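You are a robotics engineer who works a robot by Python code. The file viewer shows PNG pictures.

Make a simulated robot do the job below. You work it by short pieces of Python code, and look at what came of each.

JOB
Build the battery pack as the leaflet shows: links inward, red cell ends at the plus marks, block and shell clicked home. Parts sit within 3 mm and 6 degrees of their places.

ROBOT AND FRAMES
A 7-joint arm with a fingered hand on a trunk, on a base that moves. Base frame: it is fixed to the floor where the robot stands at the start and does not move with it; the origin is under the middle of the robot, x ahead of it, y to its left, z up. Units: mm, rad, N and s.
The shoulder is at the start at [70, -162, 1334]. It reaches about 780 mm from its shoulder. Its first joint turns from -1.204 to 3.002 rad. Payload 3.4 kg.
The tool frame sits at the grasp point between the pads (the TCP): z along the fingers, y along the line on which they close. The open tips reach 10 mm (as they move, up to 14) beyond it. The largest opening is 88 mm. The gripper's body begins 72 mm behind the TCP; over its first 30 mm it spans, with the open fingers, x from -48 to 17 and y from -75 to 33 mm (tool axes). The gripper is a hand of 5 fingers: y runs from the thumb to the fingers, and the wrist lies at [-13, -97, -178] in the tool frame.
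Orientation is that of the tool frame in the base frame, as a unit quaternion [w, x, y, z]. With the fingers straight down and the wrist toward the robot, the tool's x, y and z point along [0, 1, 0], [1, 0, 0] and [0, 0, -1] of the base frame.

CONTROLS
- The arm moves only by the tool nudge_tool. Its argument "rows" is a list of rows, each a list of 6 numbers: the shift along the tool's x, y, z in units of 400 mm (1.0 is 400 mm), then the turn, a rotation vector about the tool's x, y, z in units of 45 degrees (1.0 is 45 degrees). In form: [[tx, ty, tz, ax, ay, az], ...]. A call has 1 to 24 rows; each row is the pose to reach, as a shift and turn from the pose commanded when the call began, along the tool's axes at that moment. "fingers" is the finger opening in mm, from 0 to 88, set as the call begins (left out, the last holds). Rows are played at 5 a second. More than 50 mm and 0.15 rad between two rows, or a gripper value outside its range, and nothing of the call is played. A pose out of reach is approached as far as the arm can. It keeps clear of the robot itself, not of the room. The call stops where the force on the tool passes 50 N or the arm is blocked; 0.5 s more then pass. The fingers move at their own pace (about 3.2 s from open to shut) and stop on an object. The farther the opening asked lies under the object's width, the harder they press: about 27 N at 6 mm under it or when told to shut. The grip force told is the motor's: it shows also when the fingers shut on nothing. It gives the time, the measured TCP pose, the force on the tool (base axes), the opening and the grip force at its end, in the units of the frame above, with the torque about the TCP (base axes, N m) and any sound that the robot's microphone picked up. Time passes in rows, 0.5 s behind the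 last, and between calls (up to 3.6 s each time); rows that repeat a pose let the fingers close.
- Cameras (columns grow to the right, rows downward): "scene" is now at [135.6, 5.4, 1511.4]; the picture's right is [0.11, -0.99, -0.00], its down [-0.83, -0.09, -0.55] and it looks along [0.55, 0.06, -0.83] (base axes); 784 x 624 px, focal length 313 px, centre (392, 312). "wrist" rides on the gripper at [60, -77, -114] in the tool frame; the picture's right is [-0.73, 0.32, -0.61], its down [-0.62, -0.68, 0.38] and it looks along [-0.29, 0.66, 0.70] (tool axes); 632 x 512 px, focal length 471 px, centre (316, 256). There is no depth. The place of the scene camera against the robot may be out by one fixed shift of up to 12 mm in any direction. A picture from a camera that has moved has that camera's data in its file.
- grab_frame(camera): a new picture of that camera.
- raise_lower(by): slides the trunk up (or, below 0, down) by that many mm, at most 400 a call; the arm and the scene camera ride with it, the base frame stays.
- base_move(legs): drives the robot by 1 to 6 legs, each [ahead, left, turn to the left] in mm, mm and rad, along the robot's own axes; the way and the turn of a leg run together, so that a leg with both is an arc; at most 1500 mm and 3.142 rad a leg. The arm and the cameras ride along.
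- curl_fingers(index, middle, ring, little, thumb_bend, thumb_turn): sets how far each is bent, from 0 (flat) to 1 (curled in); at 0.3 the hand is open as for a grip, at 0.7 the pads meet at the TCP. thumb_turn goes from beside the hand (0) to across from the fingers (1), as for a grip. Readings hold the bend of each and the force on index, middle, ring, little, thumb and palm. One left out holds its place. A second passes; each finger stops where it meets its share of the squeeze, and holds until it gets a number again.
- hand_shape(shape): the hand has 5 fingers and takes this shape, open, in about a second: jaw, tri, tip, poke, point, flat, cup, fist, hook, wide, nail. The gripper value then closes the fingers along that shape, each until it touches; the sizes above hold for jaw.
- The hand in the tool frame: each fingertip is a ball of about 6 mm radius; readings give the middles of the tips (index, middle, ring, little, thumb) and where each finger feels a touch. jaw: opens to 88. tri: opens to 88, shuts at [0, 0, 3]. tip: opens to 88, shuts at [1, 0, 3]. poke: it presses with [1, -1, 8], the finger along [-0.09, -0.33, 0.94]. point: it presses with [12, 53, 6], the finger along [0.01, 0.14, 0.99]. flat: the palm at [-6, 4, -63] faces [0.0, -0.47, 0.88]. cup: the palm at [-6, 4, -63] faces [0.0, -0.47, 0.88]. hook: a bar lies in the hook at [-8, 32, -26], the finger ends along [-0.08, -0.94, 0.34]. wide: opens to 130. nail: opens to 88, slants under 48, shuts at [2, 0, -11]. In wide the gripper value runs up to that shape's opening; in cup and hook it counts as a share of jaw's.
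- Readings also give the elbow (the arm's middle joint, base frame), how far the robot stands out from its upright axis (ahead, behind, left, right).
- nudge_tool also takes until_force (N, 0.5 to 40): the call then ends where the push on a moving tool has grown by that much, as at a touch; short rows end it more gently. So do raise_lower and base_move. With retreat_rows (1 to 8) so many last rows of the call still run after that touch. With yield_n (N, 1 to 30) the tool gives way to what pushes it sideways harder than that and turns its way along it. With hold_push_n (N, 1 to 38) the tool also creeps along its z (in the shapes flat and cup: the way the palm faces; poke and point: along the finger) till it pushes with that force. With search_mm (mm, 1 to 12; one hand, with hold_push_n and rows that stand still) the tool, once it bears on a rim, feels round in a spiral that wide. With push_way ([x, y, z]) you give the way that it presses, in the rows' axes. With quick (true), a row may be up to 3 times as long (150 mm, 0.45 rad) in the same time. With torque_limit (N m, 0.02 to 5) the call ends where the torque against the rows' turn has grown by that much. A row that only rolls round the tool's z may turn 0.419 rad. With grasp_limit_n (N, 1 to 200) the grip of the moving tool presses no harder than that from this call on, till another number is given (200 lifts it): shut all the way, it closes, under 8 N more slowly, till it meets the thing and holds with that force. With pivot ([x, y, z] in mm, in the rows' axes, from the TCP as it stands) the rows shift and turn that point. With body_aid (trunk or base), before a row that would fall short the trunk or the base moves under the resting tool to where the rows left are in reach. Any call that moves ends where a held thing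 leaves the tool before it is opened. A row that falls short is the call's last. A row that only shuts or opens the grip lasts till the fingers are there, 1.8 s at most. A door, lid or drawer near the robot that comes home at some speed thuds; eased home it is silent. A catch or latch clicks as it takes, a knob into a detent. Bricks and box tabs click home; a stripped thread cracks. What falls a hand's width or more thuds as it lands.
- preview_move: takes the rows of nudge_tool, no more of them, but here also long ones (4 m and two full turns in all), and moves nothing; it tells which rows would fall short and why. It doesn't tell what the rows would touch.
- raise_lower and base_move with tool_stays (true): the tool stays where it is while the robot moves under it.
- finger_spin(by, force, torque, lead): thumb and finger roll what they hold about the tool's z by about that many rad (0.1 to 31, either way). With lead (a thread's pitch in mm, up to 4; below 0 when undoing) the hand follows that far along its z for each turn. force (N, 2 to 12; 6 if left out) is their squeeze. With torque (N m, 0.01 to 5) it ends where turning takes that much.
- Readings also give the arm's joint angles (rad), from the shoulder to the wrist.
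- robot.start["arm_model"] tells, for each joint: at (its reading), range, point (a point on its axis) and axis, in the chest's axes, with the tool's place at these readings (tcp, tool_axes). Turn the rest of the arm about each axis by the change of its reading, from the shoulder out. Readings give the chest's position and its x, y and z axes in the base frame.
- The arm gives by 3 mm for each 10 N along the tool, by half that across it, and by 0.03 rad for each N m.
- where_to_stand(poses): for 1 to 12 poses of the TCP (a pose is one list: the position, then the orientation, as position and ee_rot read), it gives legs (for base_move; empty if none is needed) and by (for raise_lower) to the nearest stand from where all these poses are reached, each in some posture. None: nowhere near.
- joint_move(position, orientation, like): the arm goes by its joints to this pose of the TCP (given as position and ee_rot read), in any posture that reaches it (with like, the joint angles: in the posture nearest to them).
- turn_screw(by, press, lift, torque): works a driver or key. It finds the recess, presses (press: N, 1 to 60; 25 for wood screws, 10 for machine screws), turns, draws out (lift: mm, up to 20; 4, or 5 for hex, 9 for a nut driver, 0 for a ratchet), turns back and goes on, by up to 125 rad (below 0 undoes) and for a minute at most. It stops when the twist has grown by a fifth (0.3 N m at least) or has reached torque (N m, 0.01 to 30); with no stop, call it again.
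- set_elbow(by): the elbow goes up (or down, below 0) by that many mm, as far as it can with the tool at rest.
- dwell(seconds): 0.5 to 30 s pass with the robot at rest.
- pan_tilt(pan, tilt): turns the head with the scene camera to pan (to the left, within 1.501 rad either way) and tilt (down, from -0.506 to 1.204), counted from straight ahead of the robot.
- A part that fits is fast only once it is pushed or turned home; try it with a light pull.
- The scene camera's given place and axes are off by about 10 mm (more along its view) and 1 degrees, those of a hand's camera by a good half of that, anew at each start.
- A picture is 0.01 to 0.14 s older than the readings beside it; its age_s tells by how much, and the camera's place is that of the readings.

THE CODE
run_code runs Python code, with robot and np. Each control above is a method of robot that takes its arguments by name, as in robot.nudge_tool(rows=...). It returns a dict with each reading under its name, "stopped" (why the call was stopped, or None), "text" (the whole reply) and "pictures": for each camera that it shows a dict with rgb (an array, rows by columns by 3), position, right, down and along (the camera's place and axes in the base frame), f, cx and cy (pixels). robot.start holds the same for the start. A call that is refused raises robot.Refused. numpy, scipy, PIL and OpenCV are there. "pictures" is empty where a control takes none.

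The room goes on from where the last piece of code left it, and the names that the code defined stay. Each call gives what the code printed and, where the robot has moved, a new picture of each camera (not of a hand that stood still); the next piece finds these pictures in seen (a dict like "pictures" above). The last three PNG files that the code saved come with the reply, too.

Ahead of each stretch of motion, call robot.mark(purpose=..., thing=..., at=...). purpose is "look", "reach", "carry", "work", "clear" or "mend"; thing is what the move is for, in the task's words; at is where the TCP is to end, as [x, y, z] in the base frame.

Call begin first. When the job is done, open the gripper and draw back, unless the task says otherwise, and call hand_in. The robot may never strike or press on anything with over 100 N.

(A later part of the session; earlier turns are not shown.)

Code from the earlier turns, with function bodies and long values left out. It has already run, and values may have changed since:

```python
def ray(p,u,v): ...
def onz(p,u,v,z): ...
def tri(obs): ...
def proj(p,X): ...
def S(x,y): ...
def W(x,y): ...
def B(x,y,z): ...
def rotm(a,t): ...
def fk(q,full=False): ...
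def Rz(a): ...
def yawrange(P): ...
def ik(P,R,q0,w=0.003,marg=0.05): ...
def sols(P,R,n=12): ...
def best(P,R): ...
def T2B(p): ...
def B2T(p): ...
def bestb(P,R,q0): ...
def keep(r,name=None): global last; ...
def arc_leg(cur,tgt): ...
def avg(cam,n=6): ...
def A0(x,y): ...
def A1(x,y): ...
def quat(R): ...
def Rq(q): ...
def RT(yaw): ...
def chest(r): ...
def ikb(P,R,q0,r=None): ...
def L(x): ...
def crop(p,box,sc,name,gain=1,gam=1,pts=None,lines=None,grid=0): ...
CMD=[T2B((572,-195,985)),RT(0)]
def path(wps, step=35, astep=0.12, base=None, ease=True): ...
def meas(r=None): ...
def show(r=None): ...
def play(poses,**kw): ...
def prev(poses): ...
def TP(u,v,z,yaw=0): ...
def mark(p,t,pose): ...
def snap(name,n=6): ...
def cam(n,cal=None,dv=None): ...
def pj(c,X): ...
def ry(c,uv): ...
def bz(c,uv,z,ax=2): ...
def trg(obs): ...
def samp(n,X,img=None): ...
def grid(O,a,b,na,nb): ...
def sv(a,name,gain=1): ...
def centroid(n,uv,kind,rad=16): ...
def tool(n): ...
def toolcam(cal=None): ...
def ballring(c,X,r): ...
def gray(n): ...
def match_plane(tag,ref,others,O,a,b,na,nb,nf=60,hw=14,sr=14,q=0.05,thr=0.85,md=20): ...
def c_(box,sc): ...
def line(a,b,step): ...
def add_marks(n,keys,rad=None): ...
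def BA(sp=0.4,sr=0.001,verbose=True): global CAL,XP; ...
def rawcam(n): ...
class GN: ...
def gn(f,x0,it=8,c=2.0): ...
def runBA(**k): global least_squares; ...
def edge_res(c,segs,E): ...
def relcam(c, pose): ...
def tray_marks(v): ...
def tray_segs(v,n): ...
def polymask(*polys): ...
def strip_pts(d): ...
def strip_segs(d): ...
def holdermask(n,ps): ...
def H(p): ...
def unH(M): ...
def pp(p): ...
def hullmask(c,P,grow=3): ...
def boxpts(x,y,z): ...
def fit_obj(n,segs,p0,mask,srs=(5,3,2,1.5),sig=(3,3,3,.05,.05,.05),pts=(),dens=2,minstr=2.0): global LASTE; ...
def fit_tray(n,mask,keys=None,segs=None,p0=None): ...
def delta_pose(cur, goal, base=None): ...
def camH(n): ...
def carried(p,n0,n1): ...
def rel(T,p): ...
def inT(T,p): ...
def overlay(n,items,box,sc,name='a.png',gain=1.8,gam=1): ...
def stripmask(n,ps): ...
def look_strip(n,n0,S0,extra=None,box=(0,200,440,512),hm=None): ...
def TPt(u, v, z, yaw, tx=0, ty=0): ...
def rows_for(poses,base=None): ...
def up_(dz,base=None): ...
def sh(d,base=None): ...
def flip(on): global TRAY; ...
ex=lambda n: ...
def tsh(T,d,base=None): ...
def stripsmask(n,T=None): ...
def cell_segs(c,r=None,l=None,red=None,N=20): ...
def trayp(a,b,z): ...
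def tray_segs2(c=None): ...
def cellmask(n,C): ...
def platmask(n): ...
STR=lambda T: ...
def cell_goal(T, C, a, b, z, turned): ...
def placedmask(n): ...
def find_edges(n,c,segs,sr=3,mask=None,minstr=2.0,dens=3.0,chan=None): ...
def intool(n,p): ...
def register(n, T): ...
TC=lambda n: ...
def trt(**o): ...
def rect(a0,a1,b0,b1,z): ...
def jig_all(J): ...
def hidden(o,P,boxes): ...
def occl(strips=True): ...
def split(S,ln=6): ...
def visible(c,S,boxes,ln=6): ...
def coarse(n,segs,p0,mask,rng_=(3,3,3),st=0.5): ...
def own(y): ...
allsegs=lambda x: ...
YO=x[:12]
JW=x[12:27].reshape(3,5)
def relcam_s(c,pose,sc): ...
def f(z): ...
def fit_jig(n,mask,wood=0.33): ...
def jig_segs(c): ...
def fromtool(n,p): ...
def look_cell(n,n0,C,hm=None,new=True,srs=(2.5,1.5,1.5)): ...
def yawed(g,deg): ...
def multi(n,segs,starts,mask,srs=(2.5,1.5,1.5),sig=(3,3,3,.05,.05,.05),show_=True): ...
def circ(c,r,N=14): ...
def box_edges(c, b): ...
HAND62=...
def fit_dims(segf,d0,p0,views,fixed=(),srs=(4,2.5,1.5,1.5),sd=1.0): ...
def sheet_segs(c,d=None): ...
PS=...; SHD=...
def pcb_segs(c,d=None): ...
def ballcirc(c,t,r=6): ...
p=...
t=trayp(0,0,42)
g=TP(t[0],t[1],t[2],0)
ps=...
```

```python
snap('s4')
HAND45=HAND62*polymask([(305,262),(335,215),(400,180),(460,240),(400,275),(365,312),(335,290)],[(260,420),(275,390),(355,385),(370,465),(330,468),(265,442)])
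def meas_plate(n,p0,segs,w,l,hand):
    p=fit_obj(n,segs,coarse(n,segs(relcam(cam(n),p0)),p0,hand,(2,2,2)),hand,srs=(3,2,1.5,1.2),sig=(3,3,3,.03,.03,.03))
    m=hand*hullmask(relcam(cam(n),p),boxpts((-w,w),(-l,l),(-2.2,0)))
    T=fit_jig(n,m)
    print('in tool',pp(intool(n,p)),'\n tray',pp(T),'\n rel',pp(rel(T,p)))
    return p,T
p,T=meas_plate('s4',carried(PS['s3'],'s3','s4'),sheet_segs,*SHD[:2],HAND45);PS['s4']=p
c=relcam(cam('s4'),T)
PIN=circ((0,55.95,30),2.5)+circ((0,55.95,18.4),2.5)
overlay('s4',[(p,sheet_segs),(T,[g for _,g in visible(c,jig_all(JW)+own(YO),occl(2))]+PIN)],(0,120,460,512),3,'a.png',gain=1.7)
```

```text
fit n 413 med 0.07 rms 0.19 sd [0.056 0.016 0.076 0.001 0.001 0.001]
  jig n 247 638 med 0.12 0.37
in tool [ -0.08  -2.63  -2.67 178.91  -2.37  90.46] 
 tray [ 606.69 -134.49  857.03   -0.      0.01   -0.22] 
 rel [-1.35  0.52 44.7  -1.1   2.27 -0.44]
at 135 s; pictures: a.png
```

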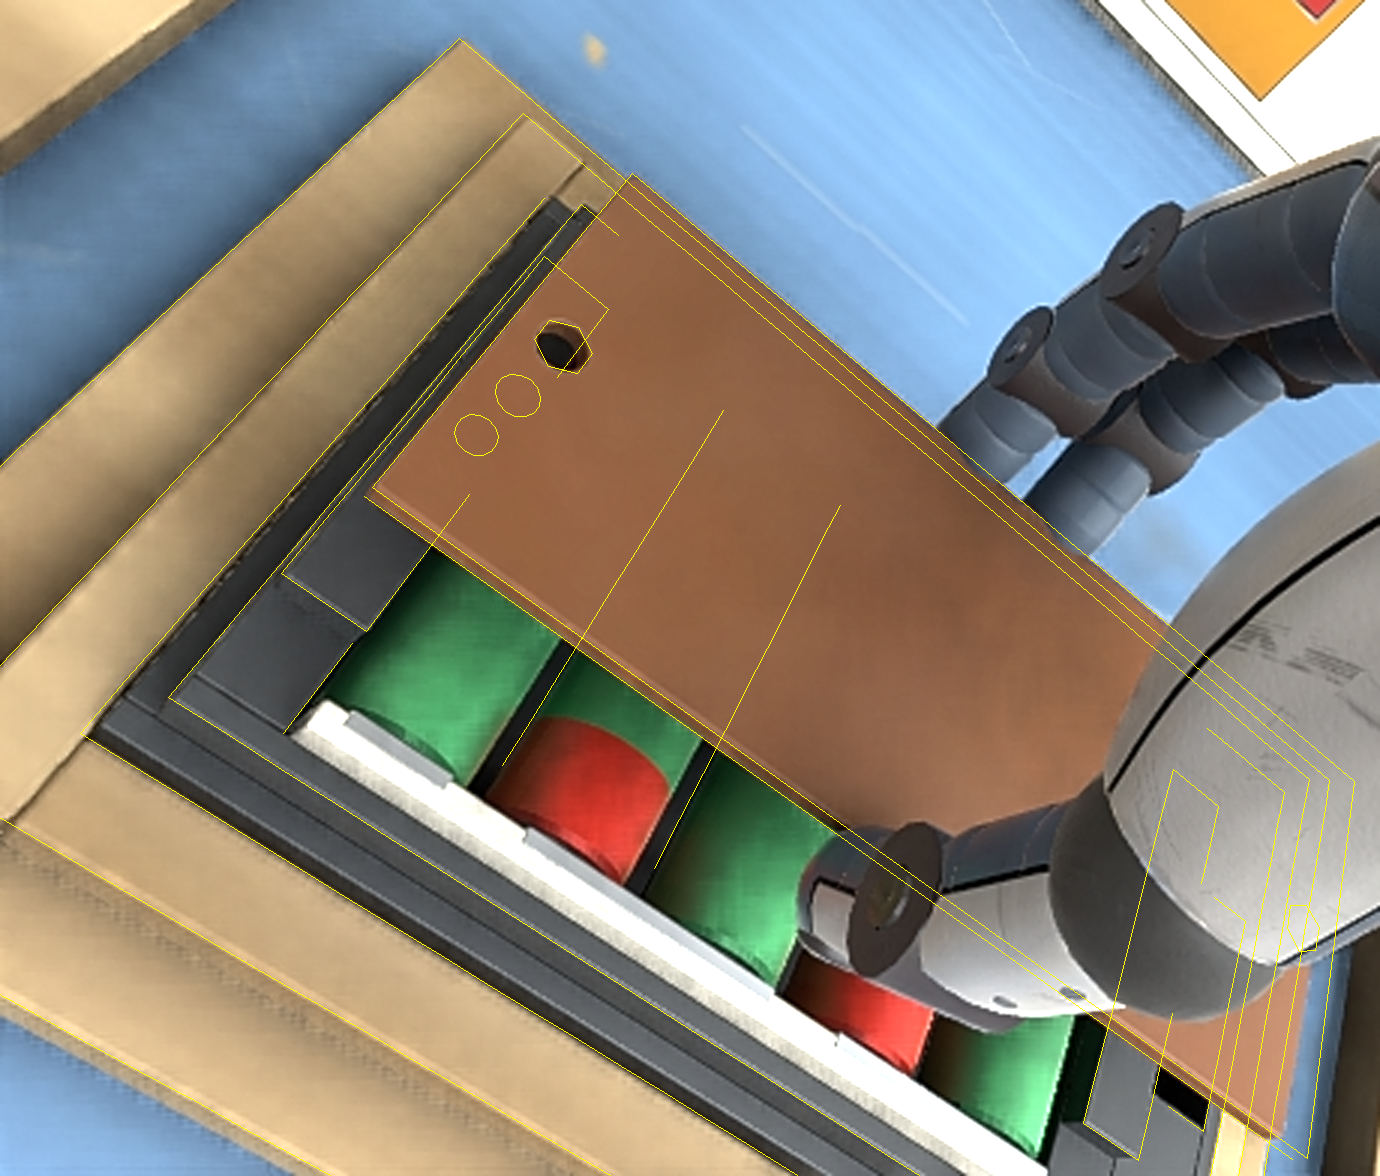

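```python
HS=polymask([(305,262),(325,225),(380,183),(470,150),(632,150),(632,512),(560,512),(520,400),(460,430),(437,443),(405,463),(372,460),(345,466),(318,470),(262,443),(262,412),(275,391),(352,385),(366,378),(368,350),(385,320),(400,300),(365,312),(335,290)])
HS62=HS*polymask([(250,430),(300,405),(360,400),(375,470),(330,490),(250,475)])
def sheet2(c,d=None):
    w,l,t,hb,hr=SHD if d is None else d
    S=[((w,-l,0),(w,l,0)),((-w,-l,0),(w,-l,0)),((-w,-l,-t),(-w,l,-t)),((-w,l,-t/2),(w,l,-t/2))]
    return S+circ((0,hb,0),hr,10)
for n,m in (('s1',HS62),('s2',HS62),('s3',HS),('s4',HS)):
    p0=PS[n] if n!='s4' else carried(PS['s3'],'s3','s4')
    p=fit_obj(n,sheet2,p0,m,srs=(3,2,1.5,1.2),sig=(3,3,3,.02,.02,.03))
    print(n,pp(p),pp(intool(n,p)),np.bincount([i for i,u in LASTE]))
    PS[n+'b']=p
overlay('s4',[(p,sheet2)],(110,170,230,300),9,'a.png',gain=2)
overlay('s4',[(p,sheet2)],(350,430,450,512),9,'b.png',gain=2)
overlay('s2',[(PS['s2b'],sheet2)],(110,170,230,300),9,'c.png',gain=2)
```

```text
fit n 302 med 0.08 rms 0.35 sd [0.061 0.021 0.109 0.002 0.002 0.001]
s1 [ 567.2  -349.04  864.46   -0.51    1.14   -0.52] [ -1.48   4.59  29.37 179.56  -1.38  90.41] [117  14 102  60   0   1   1   1   1   1   1   1   1   1]
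  fit n 291 med 0.13 rms 0.33 sd [0.063 0.021 0.087 0.002 0.002 0.001]
s2 [ 563.55 -348.    864.57    0.27   -0.     -0.34] [  -1.12    0.67    2.69 -179.79   -0.21   90.16] [ 71  25 114  66   2   1   1   2   2   2   1   1   1   2]
  fit n 290 med 0.07 rms 0.27 sd [0.064 0.019 0.088 0.002 0.002 0.001]
s3 [ 564.37 -348.13  865.75   -0.26    1.1    -0.76] [ -0.27   0.56   1.12 179.66  -1.26  90.58] [ 71  24 123  65   0   0   1   2   0   2   1   1]
  fit n 307 med 0.05 rms 0.2 sd [0.055 0.016 0.075 0.002 0.002 0.001]
s4 [ 607.28 -134.12  898.63   -1.02    0.13   -0.59] [ -0.23  -0.7    0.44 179.    -0.22  90.39] [ 70  28 126  67   2   2   0   2   2   2   2   1   1   2]
at 135 s; pictures: a.png, b.png, c.png
```

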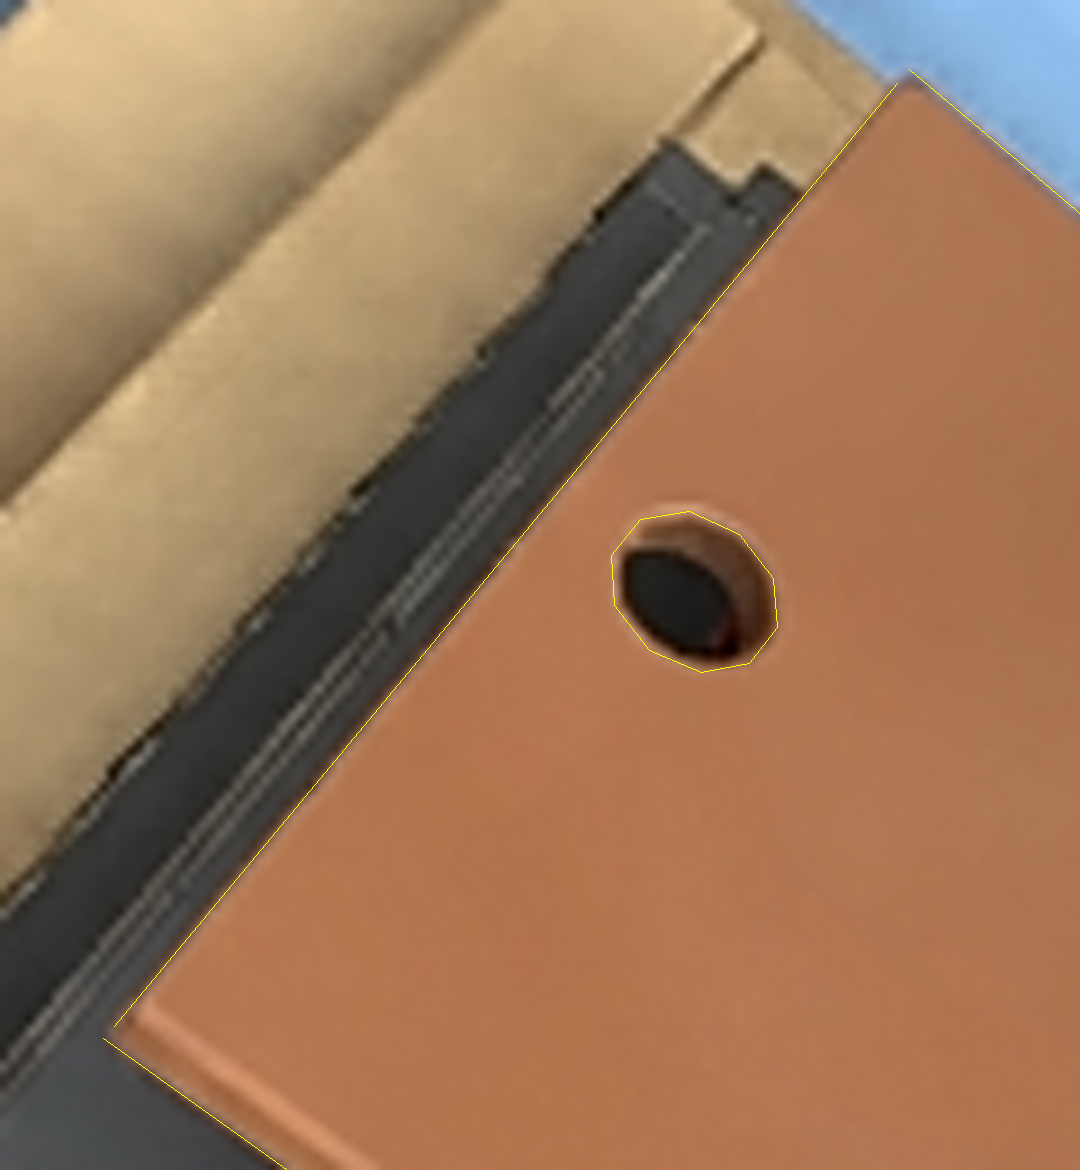

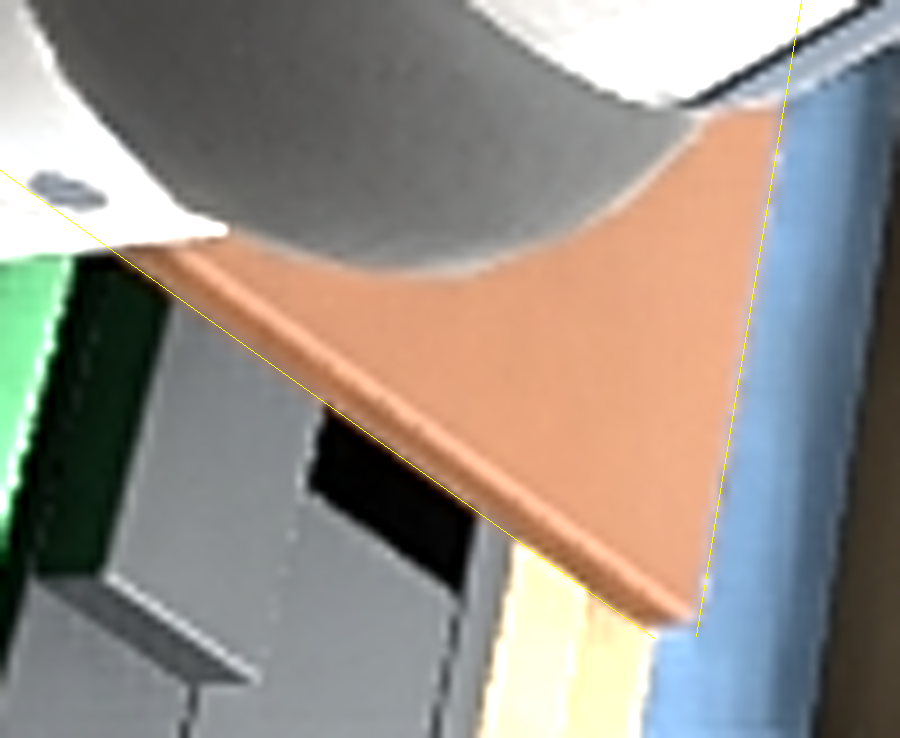

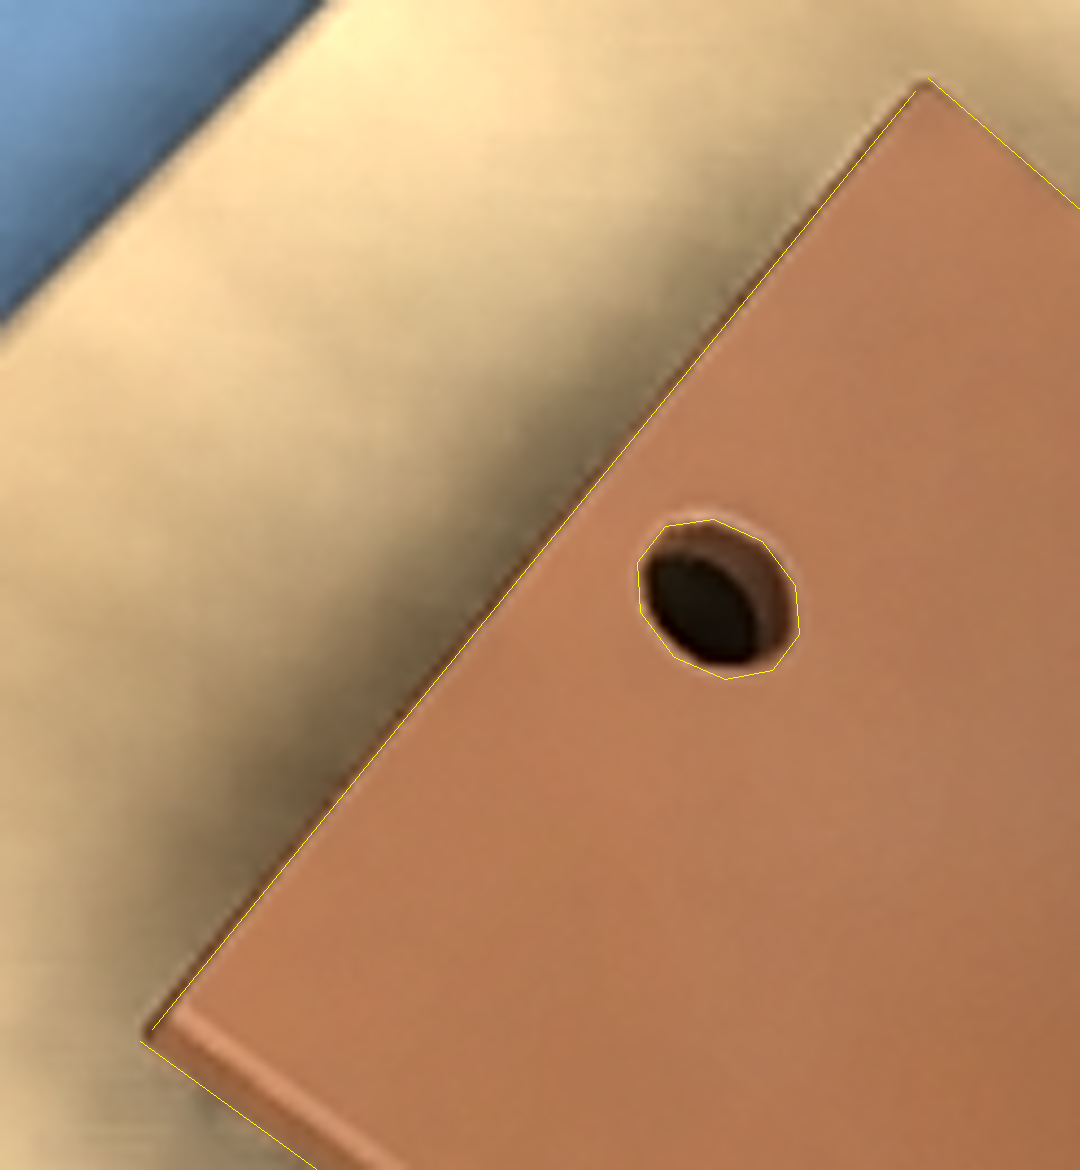

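```python
p=PS['s4b'];print(pp(rel(T,p)))
g=delta_pose(p,inT(T,(0,0,34.2,0,0,0)))
mark('carry','brown sheet',g)
r=play(line(CMD,g,2.5),until_force=2)
```

```text
[ 0.59  0.38 41.59 -1.01  0.12 -0.37]
t 136.6 stopped None | TCP [ 606.  -134.3  892.8] cmd [ 606.  -135.2  891.8] yaw 0.4 z [ 0.008  0.02  -1.   ] | F [-0.3 -0.1 -0.8] M [ 0.03 -0.    0.04] | w 45.1 9.3 [4.3, 4.2, 0.0, 0.0, 8.5, 0.1]
  q [1.072, 1.161, -2.061, 2.018, -0.058, -0.803, 1.801] tips [[7.1, 29.1, 2.7], [-6.3, 29.7, 3.7], [-21.2, -4.2, -54.9], [-31.3, -5.6, -59.3], [-1.6, -29.1, 2.2]] chest [ 227.4  117.1 1333.7]
   touch [[7.0, 24.6, 3.0], [-6.8, 25.1, 3.0], None, None, [-1.4, -25.4, 2.0]]
   joints allow a turn about the tool's z of [1.396, -5.585]
at 137 s; pictures: scene, wrist
```

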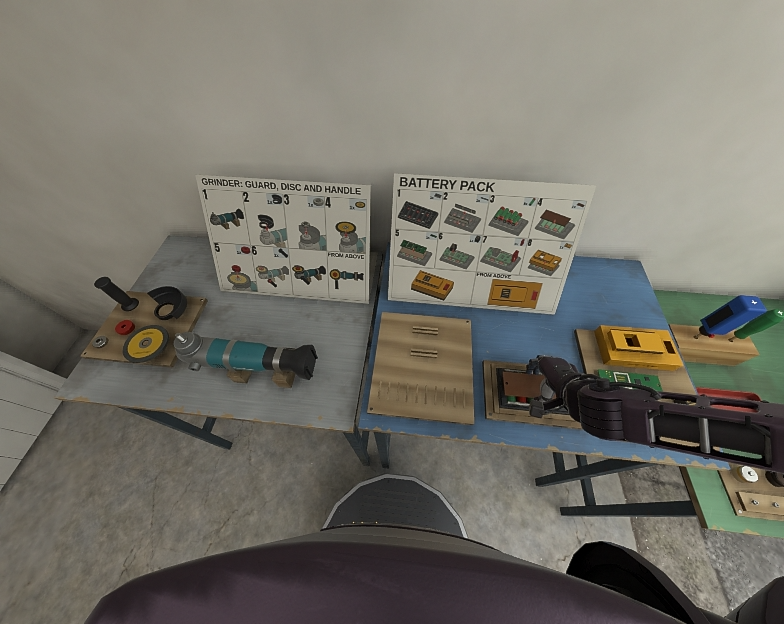

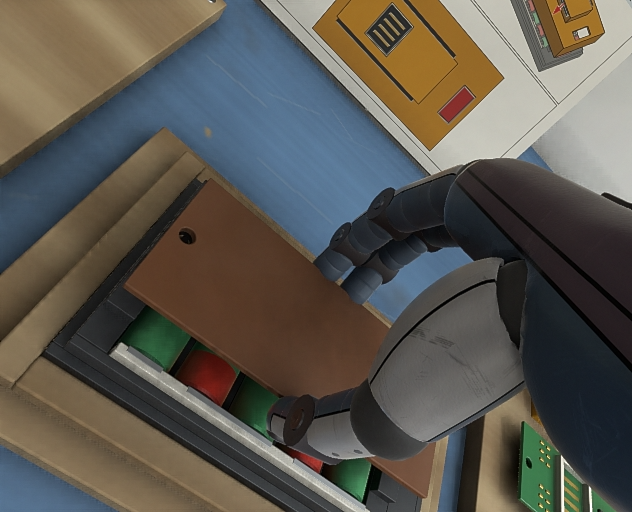

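```python
snap('s5')
def meas_plate(n,p0,segs,w,l,hand):
    p=fit_obj(n,segs,p0,hand,srs=(3,2,1.5,1.2),sig=(3,3,3,.02,.02,.03))
    m=hand*hullmask(relcam(cam(n),p),boxpts((-w,w),(-l,l),(-2.2,0)))
    T=fit_jig(n,m)
    print('in tool',pp(intool(n,p)),'\n tray',pp(T),'\n rel',pp(rel(T,p)))
    return p,T
p,T=meas_plate('s5',carried(PS['s4b'],'s4','s5'),sheet2,*SHD[:2],HS);PS['s5']=p
c=relcam(cam('s5'),T)
overlay('s5',[(p,sheet2),(T,[g for _,g in visible(c,jig_all(JW)+own(YO),occl(2))]+PIN)],(0,120,460,512),3,'a.png',gain=1.7)
overlay('s5',[(T,PIN)],(160,215,215,270),16,'b.png',gain=3)
```

```text
fit n 302 med 0.06 rms 0.22 sd [0.053 0.016 0.073 0.001 0.002 0.001]
  jig n 178 683 med 0.12 0.42
in tool [ -0.35  -0.58   0.6  179.31   0.1   89.99] 
 tray [ 605.78 -135.08  858.5     0.05   -0.04   -0.25] 
 rel [-1.25  0.57 34.66  0.39 -0.64  0.59]
at 137 s; pictures: a.png, b.png
```

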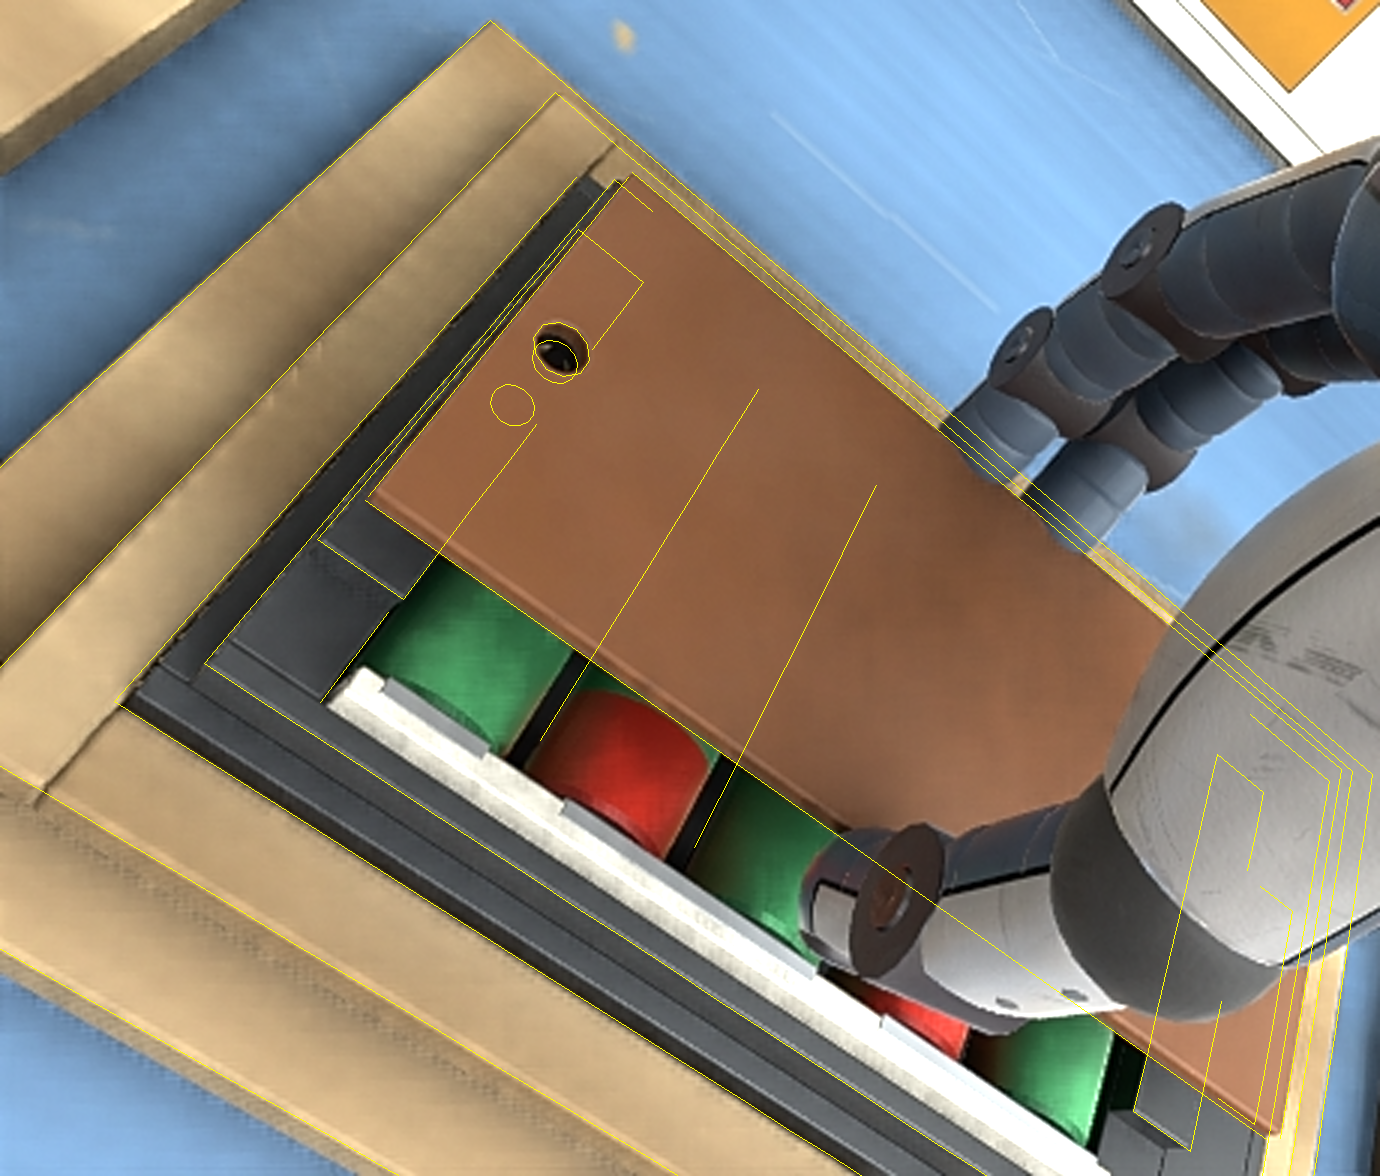

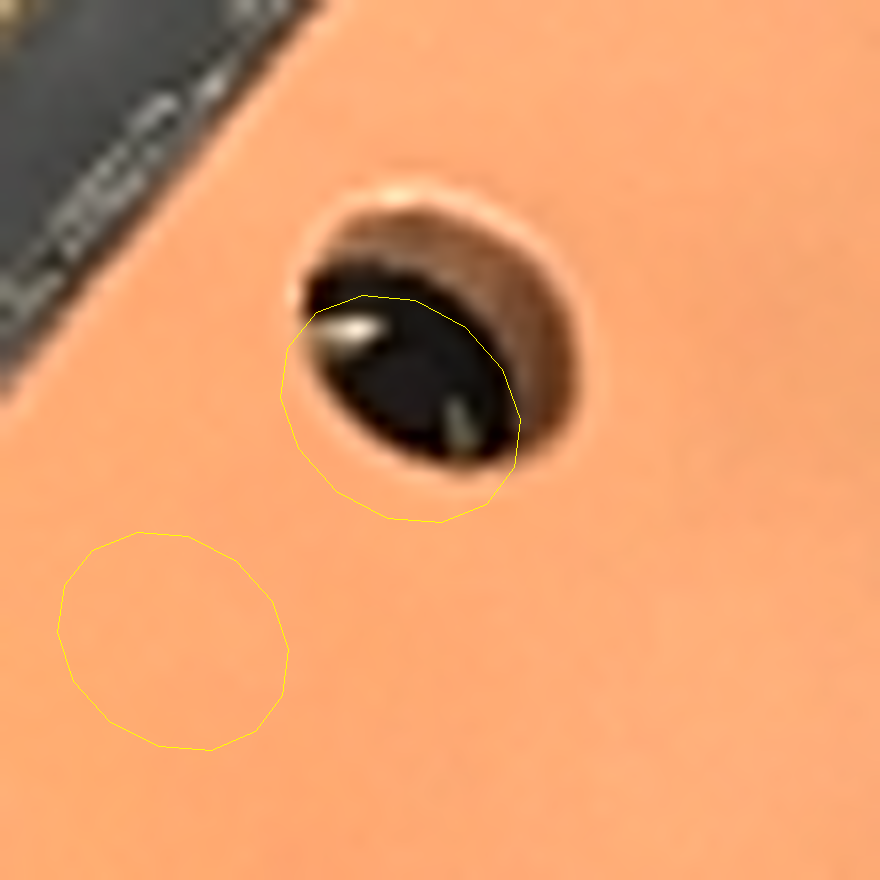

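```python
g0=yawed(tsh(T,(1.1,-0.5,-1.2)),-0.5);g=up_(-3.0,g0)
mark('carry','brown sheet',g)
r=play([g0]+line(g0,g,1.0),until_force=1.5)
```

```text
t 137.7 stopped None | TCP [ 607.1 -133.7  889.3] cmd [ 607.1 -135.7  887.6] yaw -0.1 z [ 0.009  0.021 -1.   ] | F [ 0.2 -0.5 -1.3] M [ 0.02 -0.01  0.01] | w 45.2 9.3 [4.4, 4.3, 0.1, 0.1, 8.7, 0.0]
  q [1.059, 1.148, -2.054, 2.0, -0.061, -0.803, 1.815] tips [[7.1, 29.1, 2.7], [-5.9, 29.0, 2.6], [-21.2, -4.2, -54.9], [-31.3, -5.6, -59.3], [-1.6, -29.1, 2.2]] chest [ 227.4  117.1 1333.7]
   touch [[7.4, 24.8, 3.3], [-6.5, 24.6, 3.3], None, None, [0.0, -25.8, 1.5]]
   joints allow a turn about the tool's z of [1.396, -5.585]
at 138 s; pictures: scene, wrist
```

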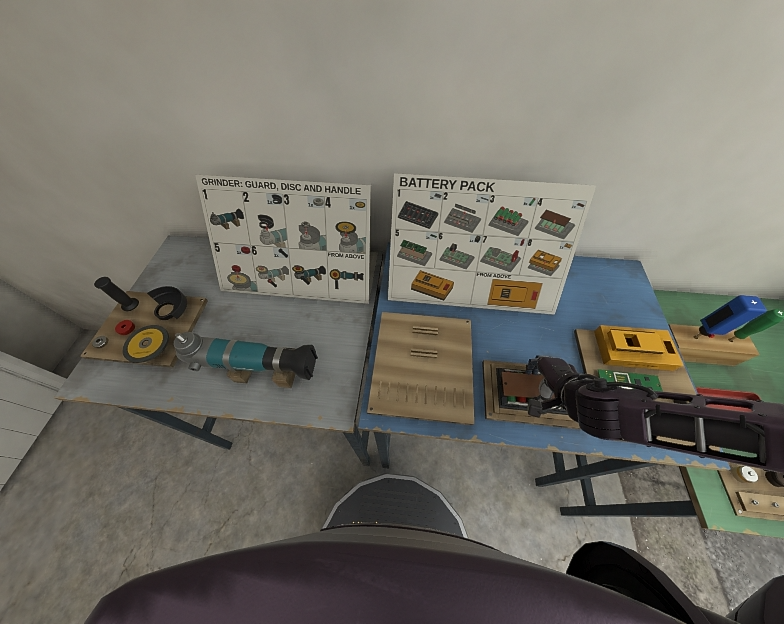

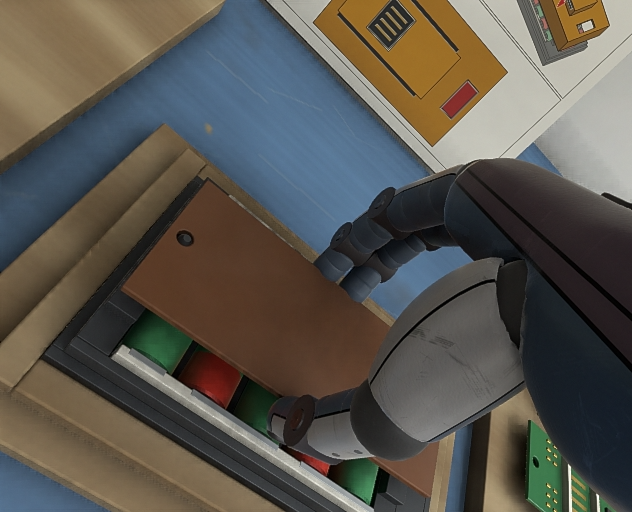

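```python
snap('s6')
p,T=meas_plate('s6',carried(PS['s5'],'s5','s6'),sheet2,*SHD[:2],HS);PS['s6']=p
c=relcam(cam('s6'),T)
overlay('s6',[(p,sheet2),(T,PIN)],(0,120,460,512),3,'a.png',gain=1.7)
overlay('s6',[(T,PIN)],(160,205,215,270),14,'b.png',gain=3)
```

```text
fit n 311 med 0.07 rms 0.3 sd [0.052 0.015 0.072 0.001 0.002 0.001]
  jig n 166 679 med 0.18 0.4
in tool [ -0.12  -2.43  -2.54 177.83  -2.02  89.79] 
 tray [ 606.92 -135.62  856.7    -0.01   -0.05   -0.17] 
 rel [-1.63  0.9  33.44 -1.06  1.54  0.35]
at 138 s; pictures: a.png, b.png
```

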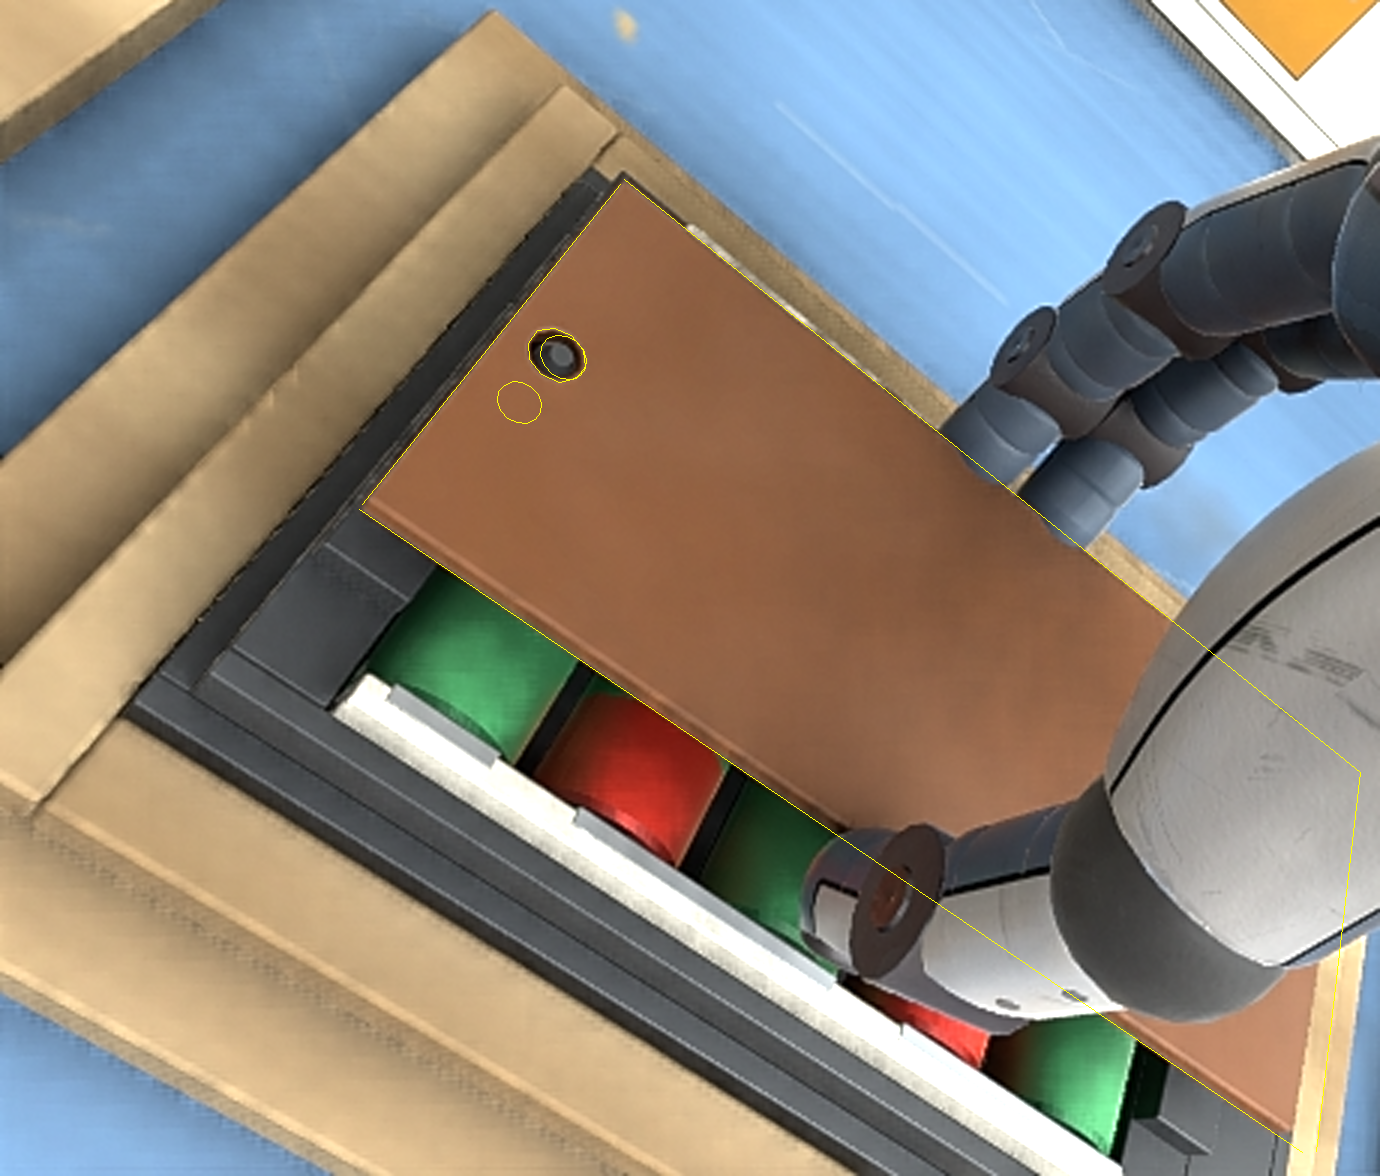

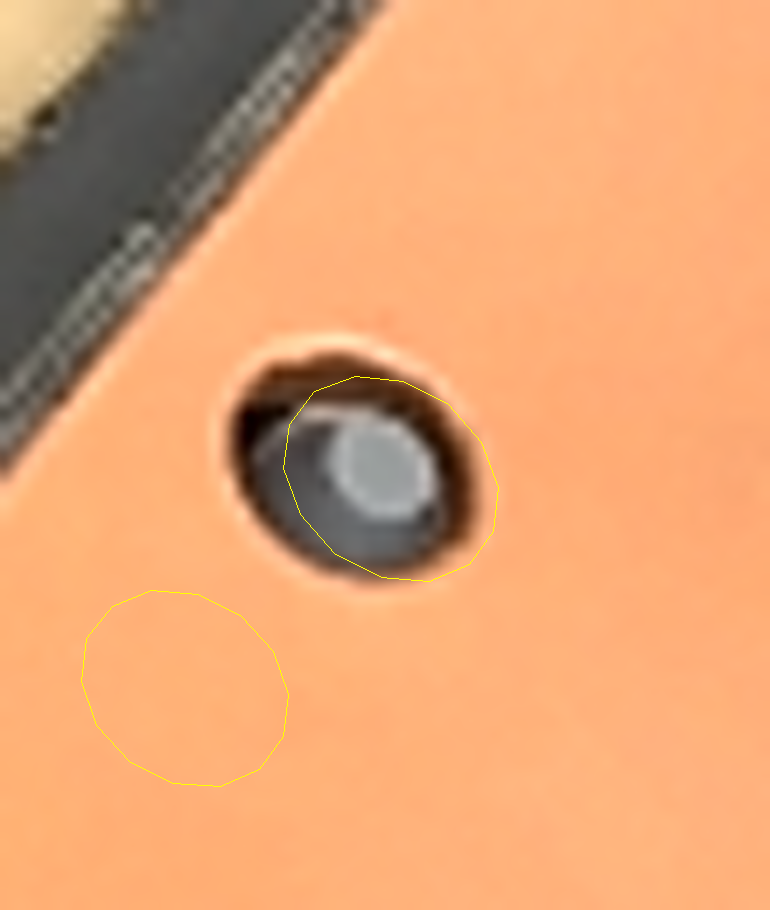

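```python
p0=carried(PS['s5'],'s5','s6')
st=[inT(p0,(0,0,0,np.radians(a),0,np.radians(y))) for a in (-1,-2,-3) for y in(-0.5,0,0.5)]
p=multi('s6',sheet2,st,HS,srs=(2,1.5,1.2),sig=(.3,.3,.3,.02,.01,.03));PS['s6']=p
q=rel(T,p);print(pp(q),inT(q,(0,55.95,0,0,0,0))[:3],inT(q,(0,-55.95,0,0,0,0))[:3])
print('tool in tray',rel(T,np.r_[tool('s6')[0],0,0,0])[:3])
overlay('s6',[(p,sheet2),(T,PIN)],(340,400,470,512),8,'a.png',gain=1.7)
```

```text
270.3 [ -0.24  -0.63   0.41 177.91   0.04  89.67]
270.1 [ -0.24  -0.63   0.41 177.92   0.03  89.67]
270.1 [ -0.24  -0.63   0.41 177.91   0.04  89.67]
270.1 [ -0.24  -0.63   0.41 177.91   0.04  89.67]
[ 0.2   0.83 30.5  -0.98 -0.53  0.43] [-0.21  56.773 29.545] [  0.611 -55.107  31.465]
tool in tray [ 0.828  1.069 30.929]
at 138 s; pictures: a.png
```

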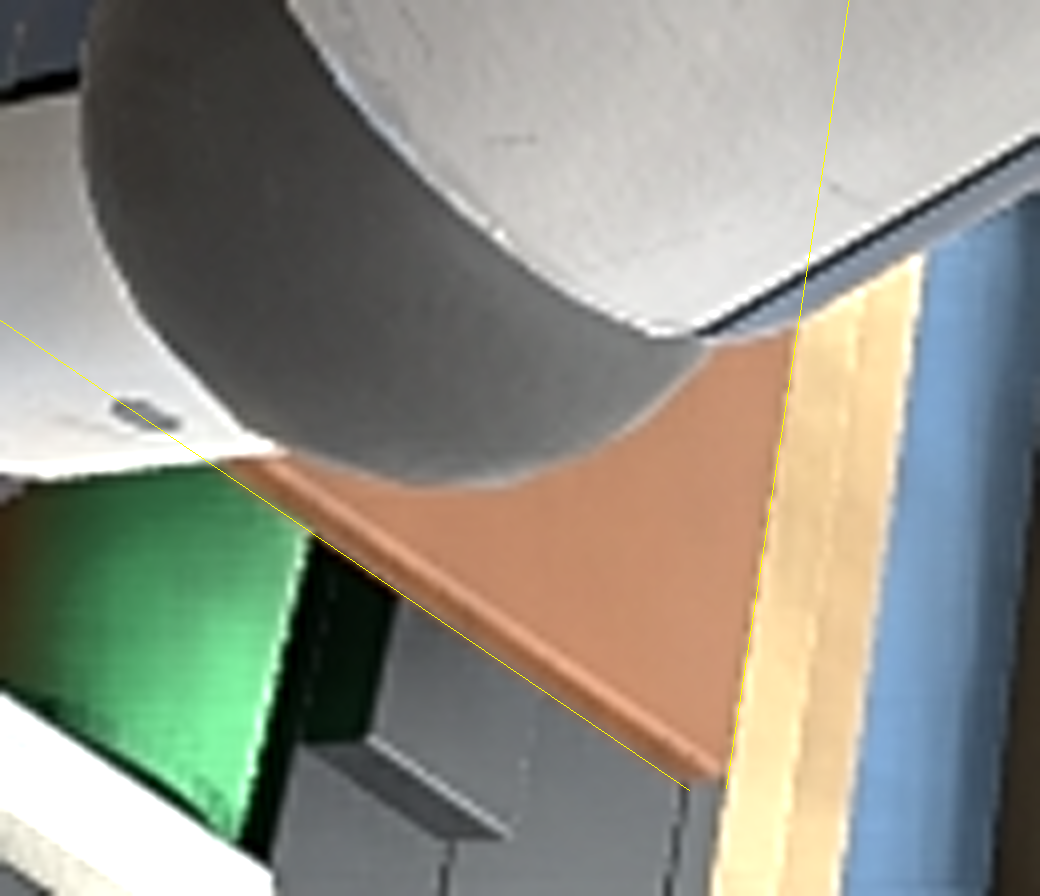

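```python
g0=yawed(tsh(T,(-0.1,-1.1,-0.2)),-0.4);g=up_(-3.2,g0)
mark('carry','brown sheet',g)
r=play([g0]+line(g0,g,0.9),until_force=2)
```

```text
t 139.0 stopped None | TCP [ 607.6 -134.8  884.6] cmd [ 607.  -136.8  884.2] yaw -0.5 z [ 0.008  0.023 -1.   ] | F [-1.   0.5  0.2] M [-0.02  0.04  0.02] | w 45.0 9.1 [4.1, 4.2, 0.1, 0.1, 8.8, 0.0]
  q [1.047, 1.145, -2.049, 1.986, -0.07, -0.798, 1.829] tips [[7.1, 29.1, 2.7], [-5.9, 29.0, 2.6], [-21.2, -4.2, -54.9], [-31.3, -5.6, -59.3], [-0.6, -28.8, 1.3]] chest [ 227.3  117.5 1333.7]
   touch [[6.2, 25.0, 2.9], [-5.6, 24.2, 3.3], None, None, [0.3, -24.8, 1.7]]
   joints allow a turn about the tool's z of [1.396, -5.585]
at 139 s; pictures: scene, wrist
```

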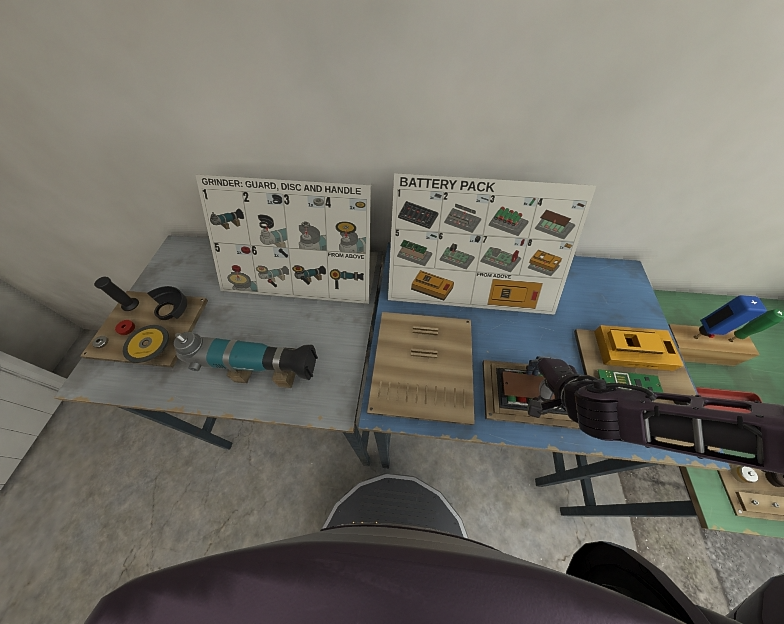

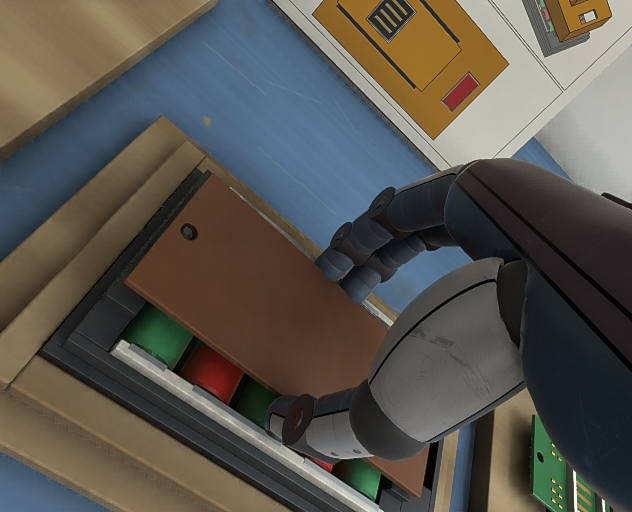

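```python
snap('s7')
def meas_plate(n,p0,segs,w,l,hand,tilts=(-3,-2,-1,0,1,2,3),yaws=(-1,0,1),sig=(.4,.4,.4,.02,.01,.03)):
    st=[inT(p0,(0,0,0,np.radians(a),0,np.radians(y))) for a in tilts for y in yaws]
    p=multi(n,segs,st,hand,srs=(2,1.5,1.2),sig=sig)
    m=hand*hullmask(relcam(cam(n),p),boxpts((-w,w),(-l,l),(-2.2,0)))
    T=fit_jig(n,m);q=rel(T,p)
    print(' tray',pp(T),'\n rel',pp(q),'holes',inT(q,(0,55.95,0,0,0,0))[:3].round(2),inT(q,(0,-55.95,0,0,0,0))[:3].round(2),'tool',rel(T,np.r_[tool(n)[0],0,0,0])[:3].round(2))
    return p,T
p,T=meas_plate('s7',carried(PS['s6'],'s6','s7'),sheet2,*SHD[:2],HS);PS['s7']=p
overlay('s7',[(p,sheet2),(T,PIN)],(0,120,460,512),3,'a.png',gain=1.7)
overlay('s7',[],(160,205,215,270),14,'b.png',gain=3)
```

```text
265.6 [   0.26   -0.68    0.37 -178.33    0.08   89.91]
265.3 [   0.26   -0.68    0.37 -178.32    0.07   89.91]
261.2 [   0.38   -2.94   -3.22 -178.63   -2.32   90.01]
240.6 [   0.29   -1.24   -0.52 -178.4    -0.54   89.93]
  jig n 253 807 med 0.16 0.39
 tray [ 606.58 -135.76  857.81    0.18    0.03   -0.27] 
 rel [ 0.11 -0.2  26.86  2.59 -0.58 -0.36] holes [ 0.44 55.69 29.39] [ -0.22 -56.09  24.34] tool [ 0.78 -0.47 27.24]
at 139 s; pictures: a.png, b.png
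```

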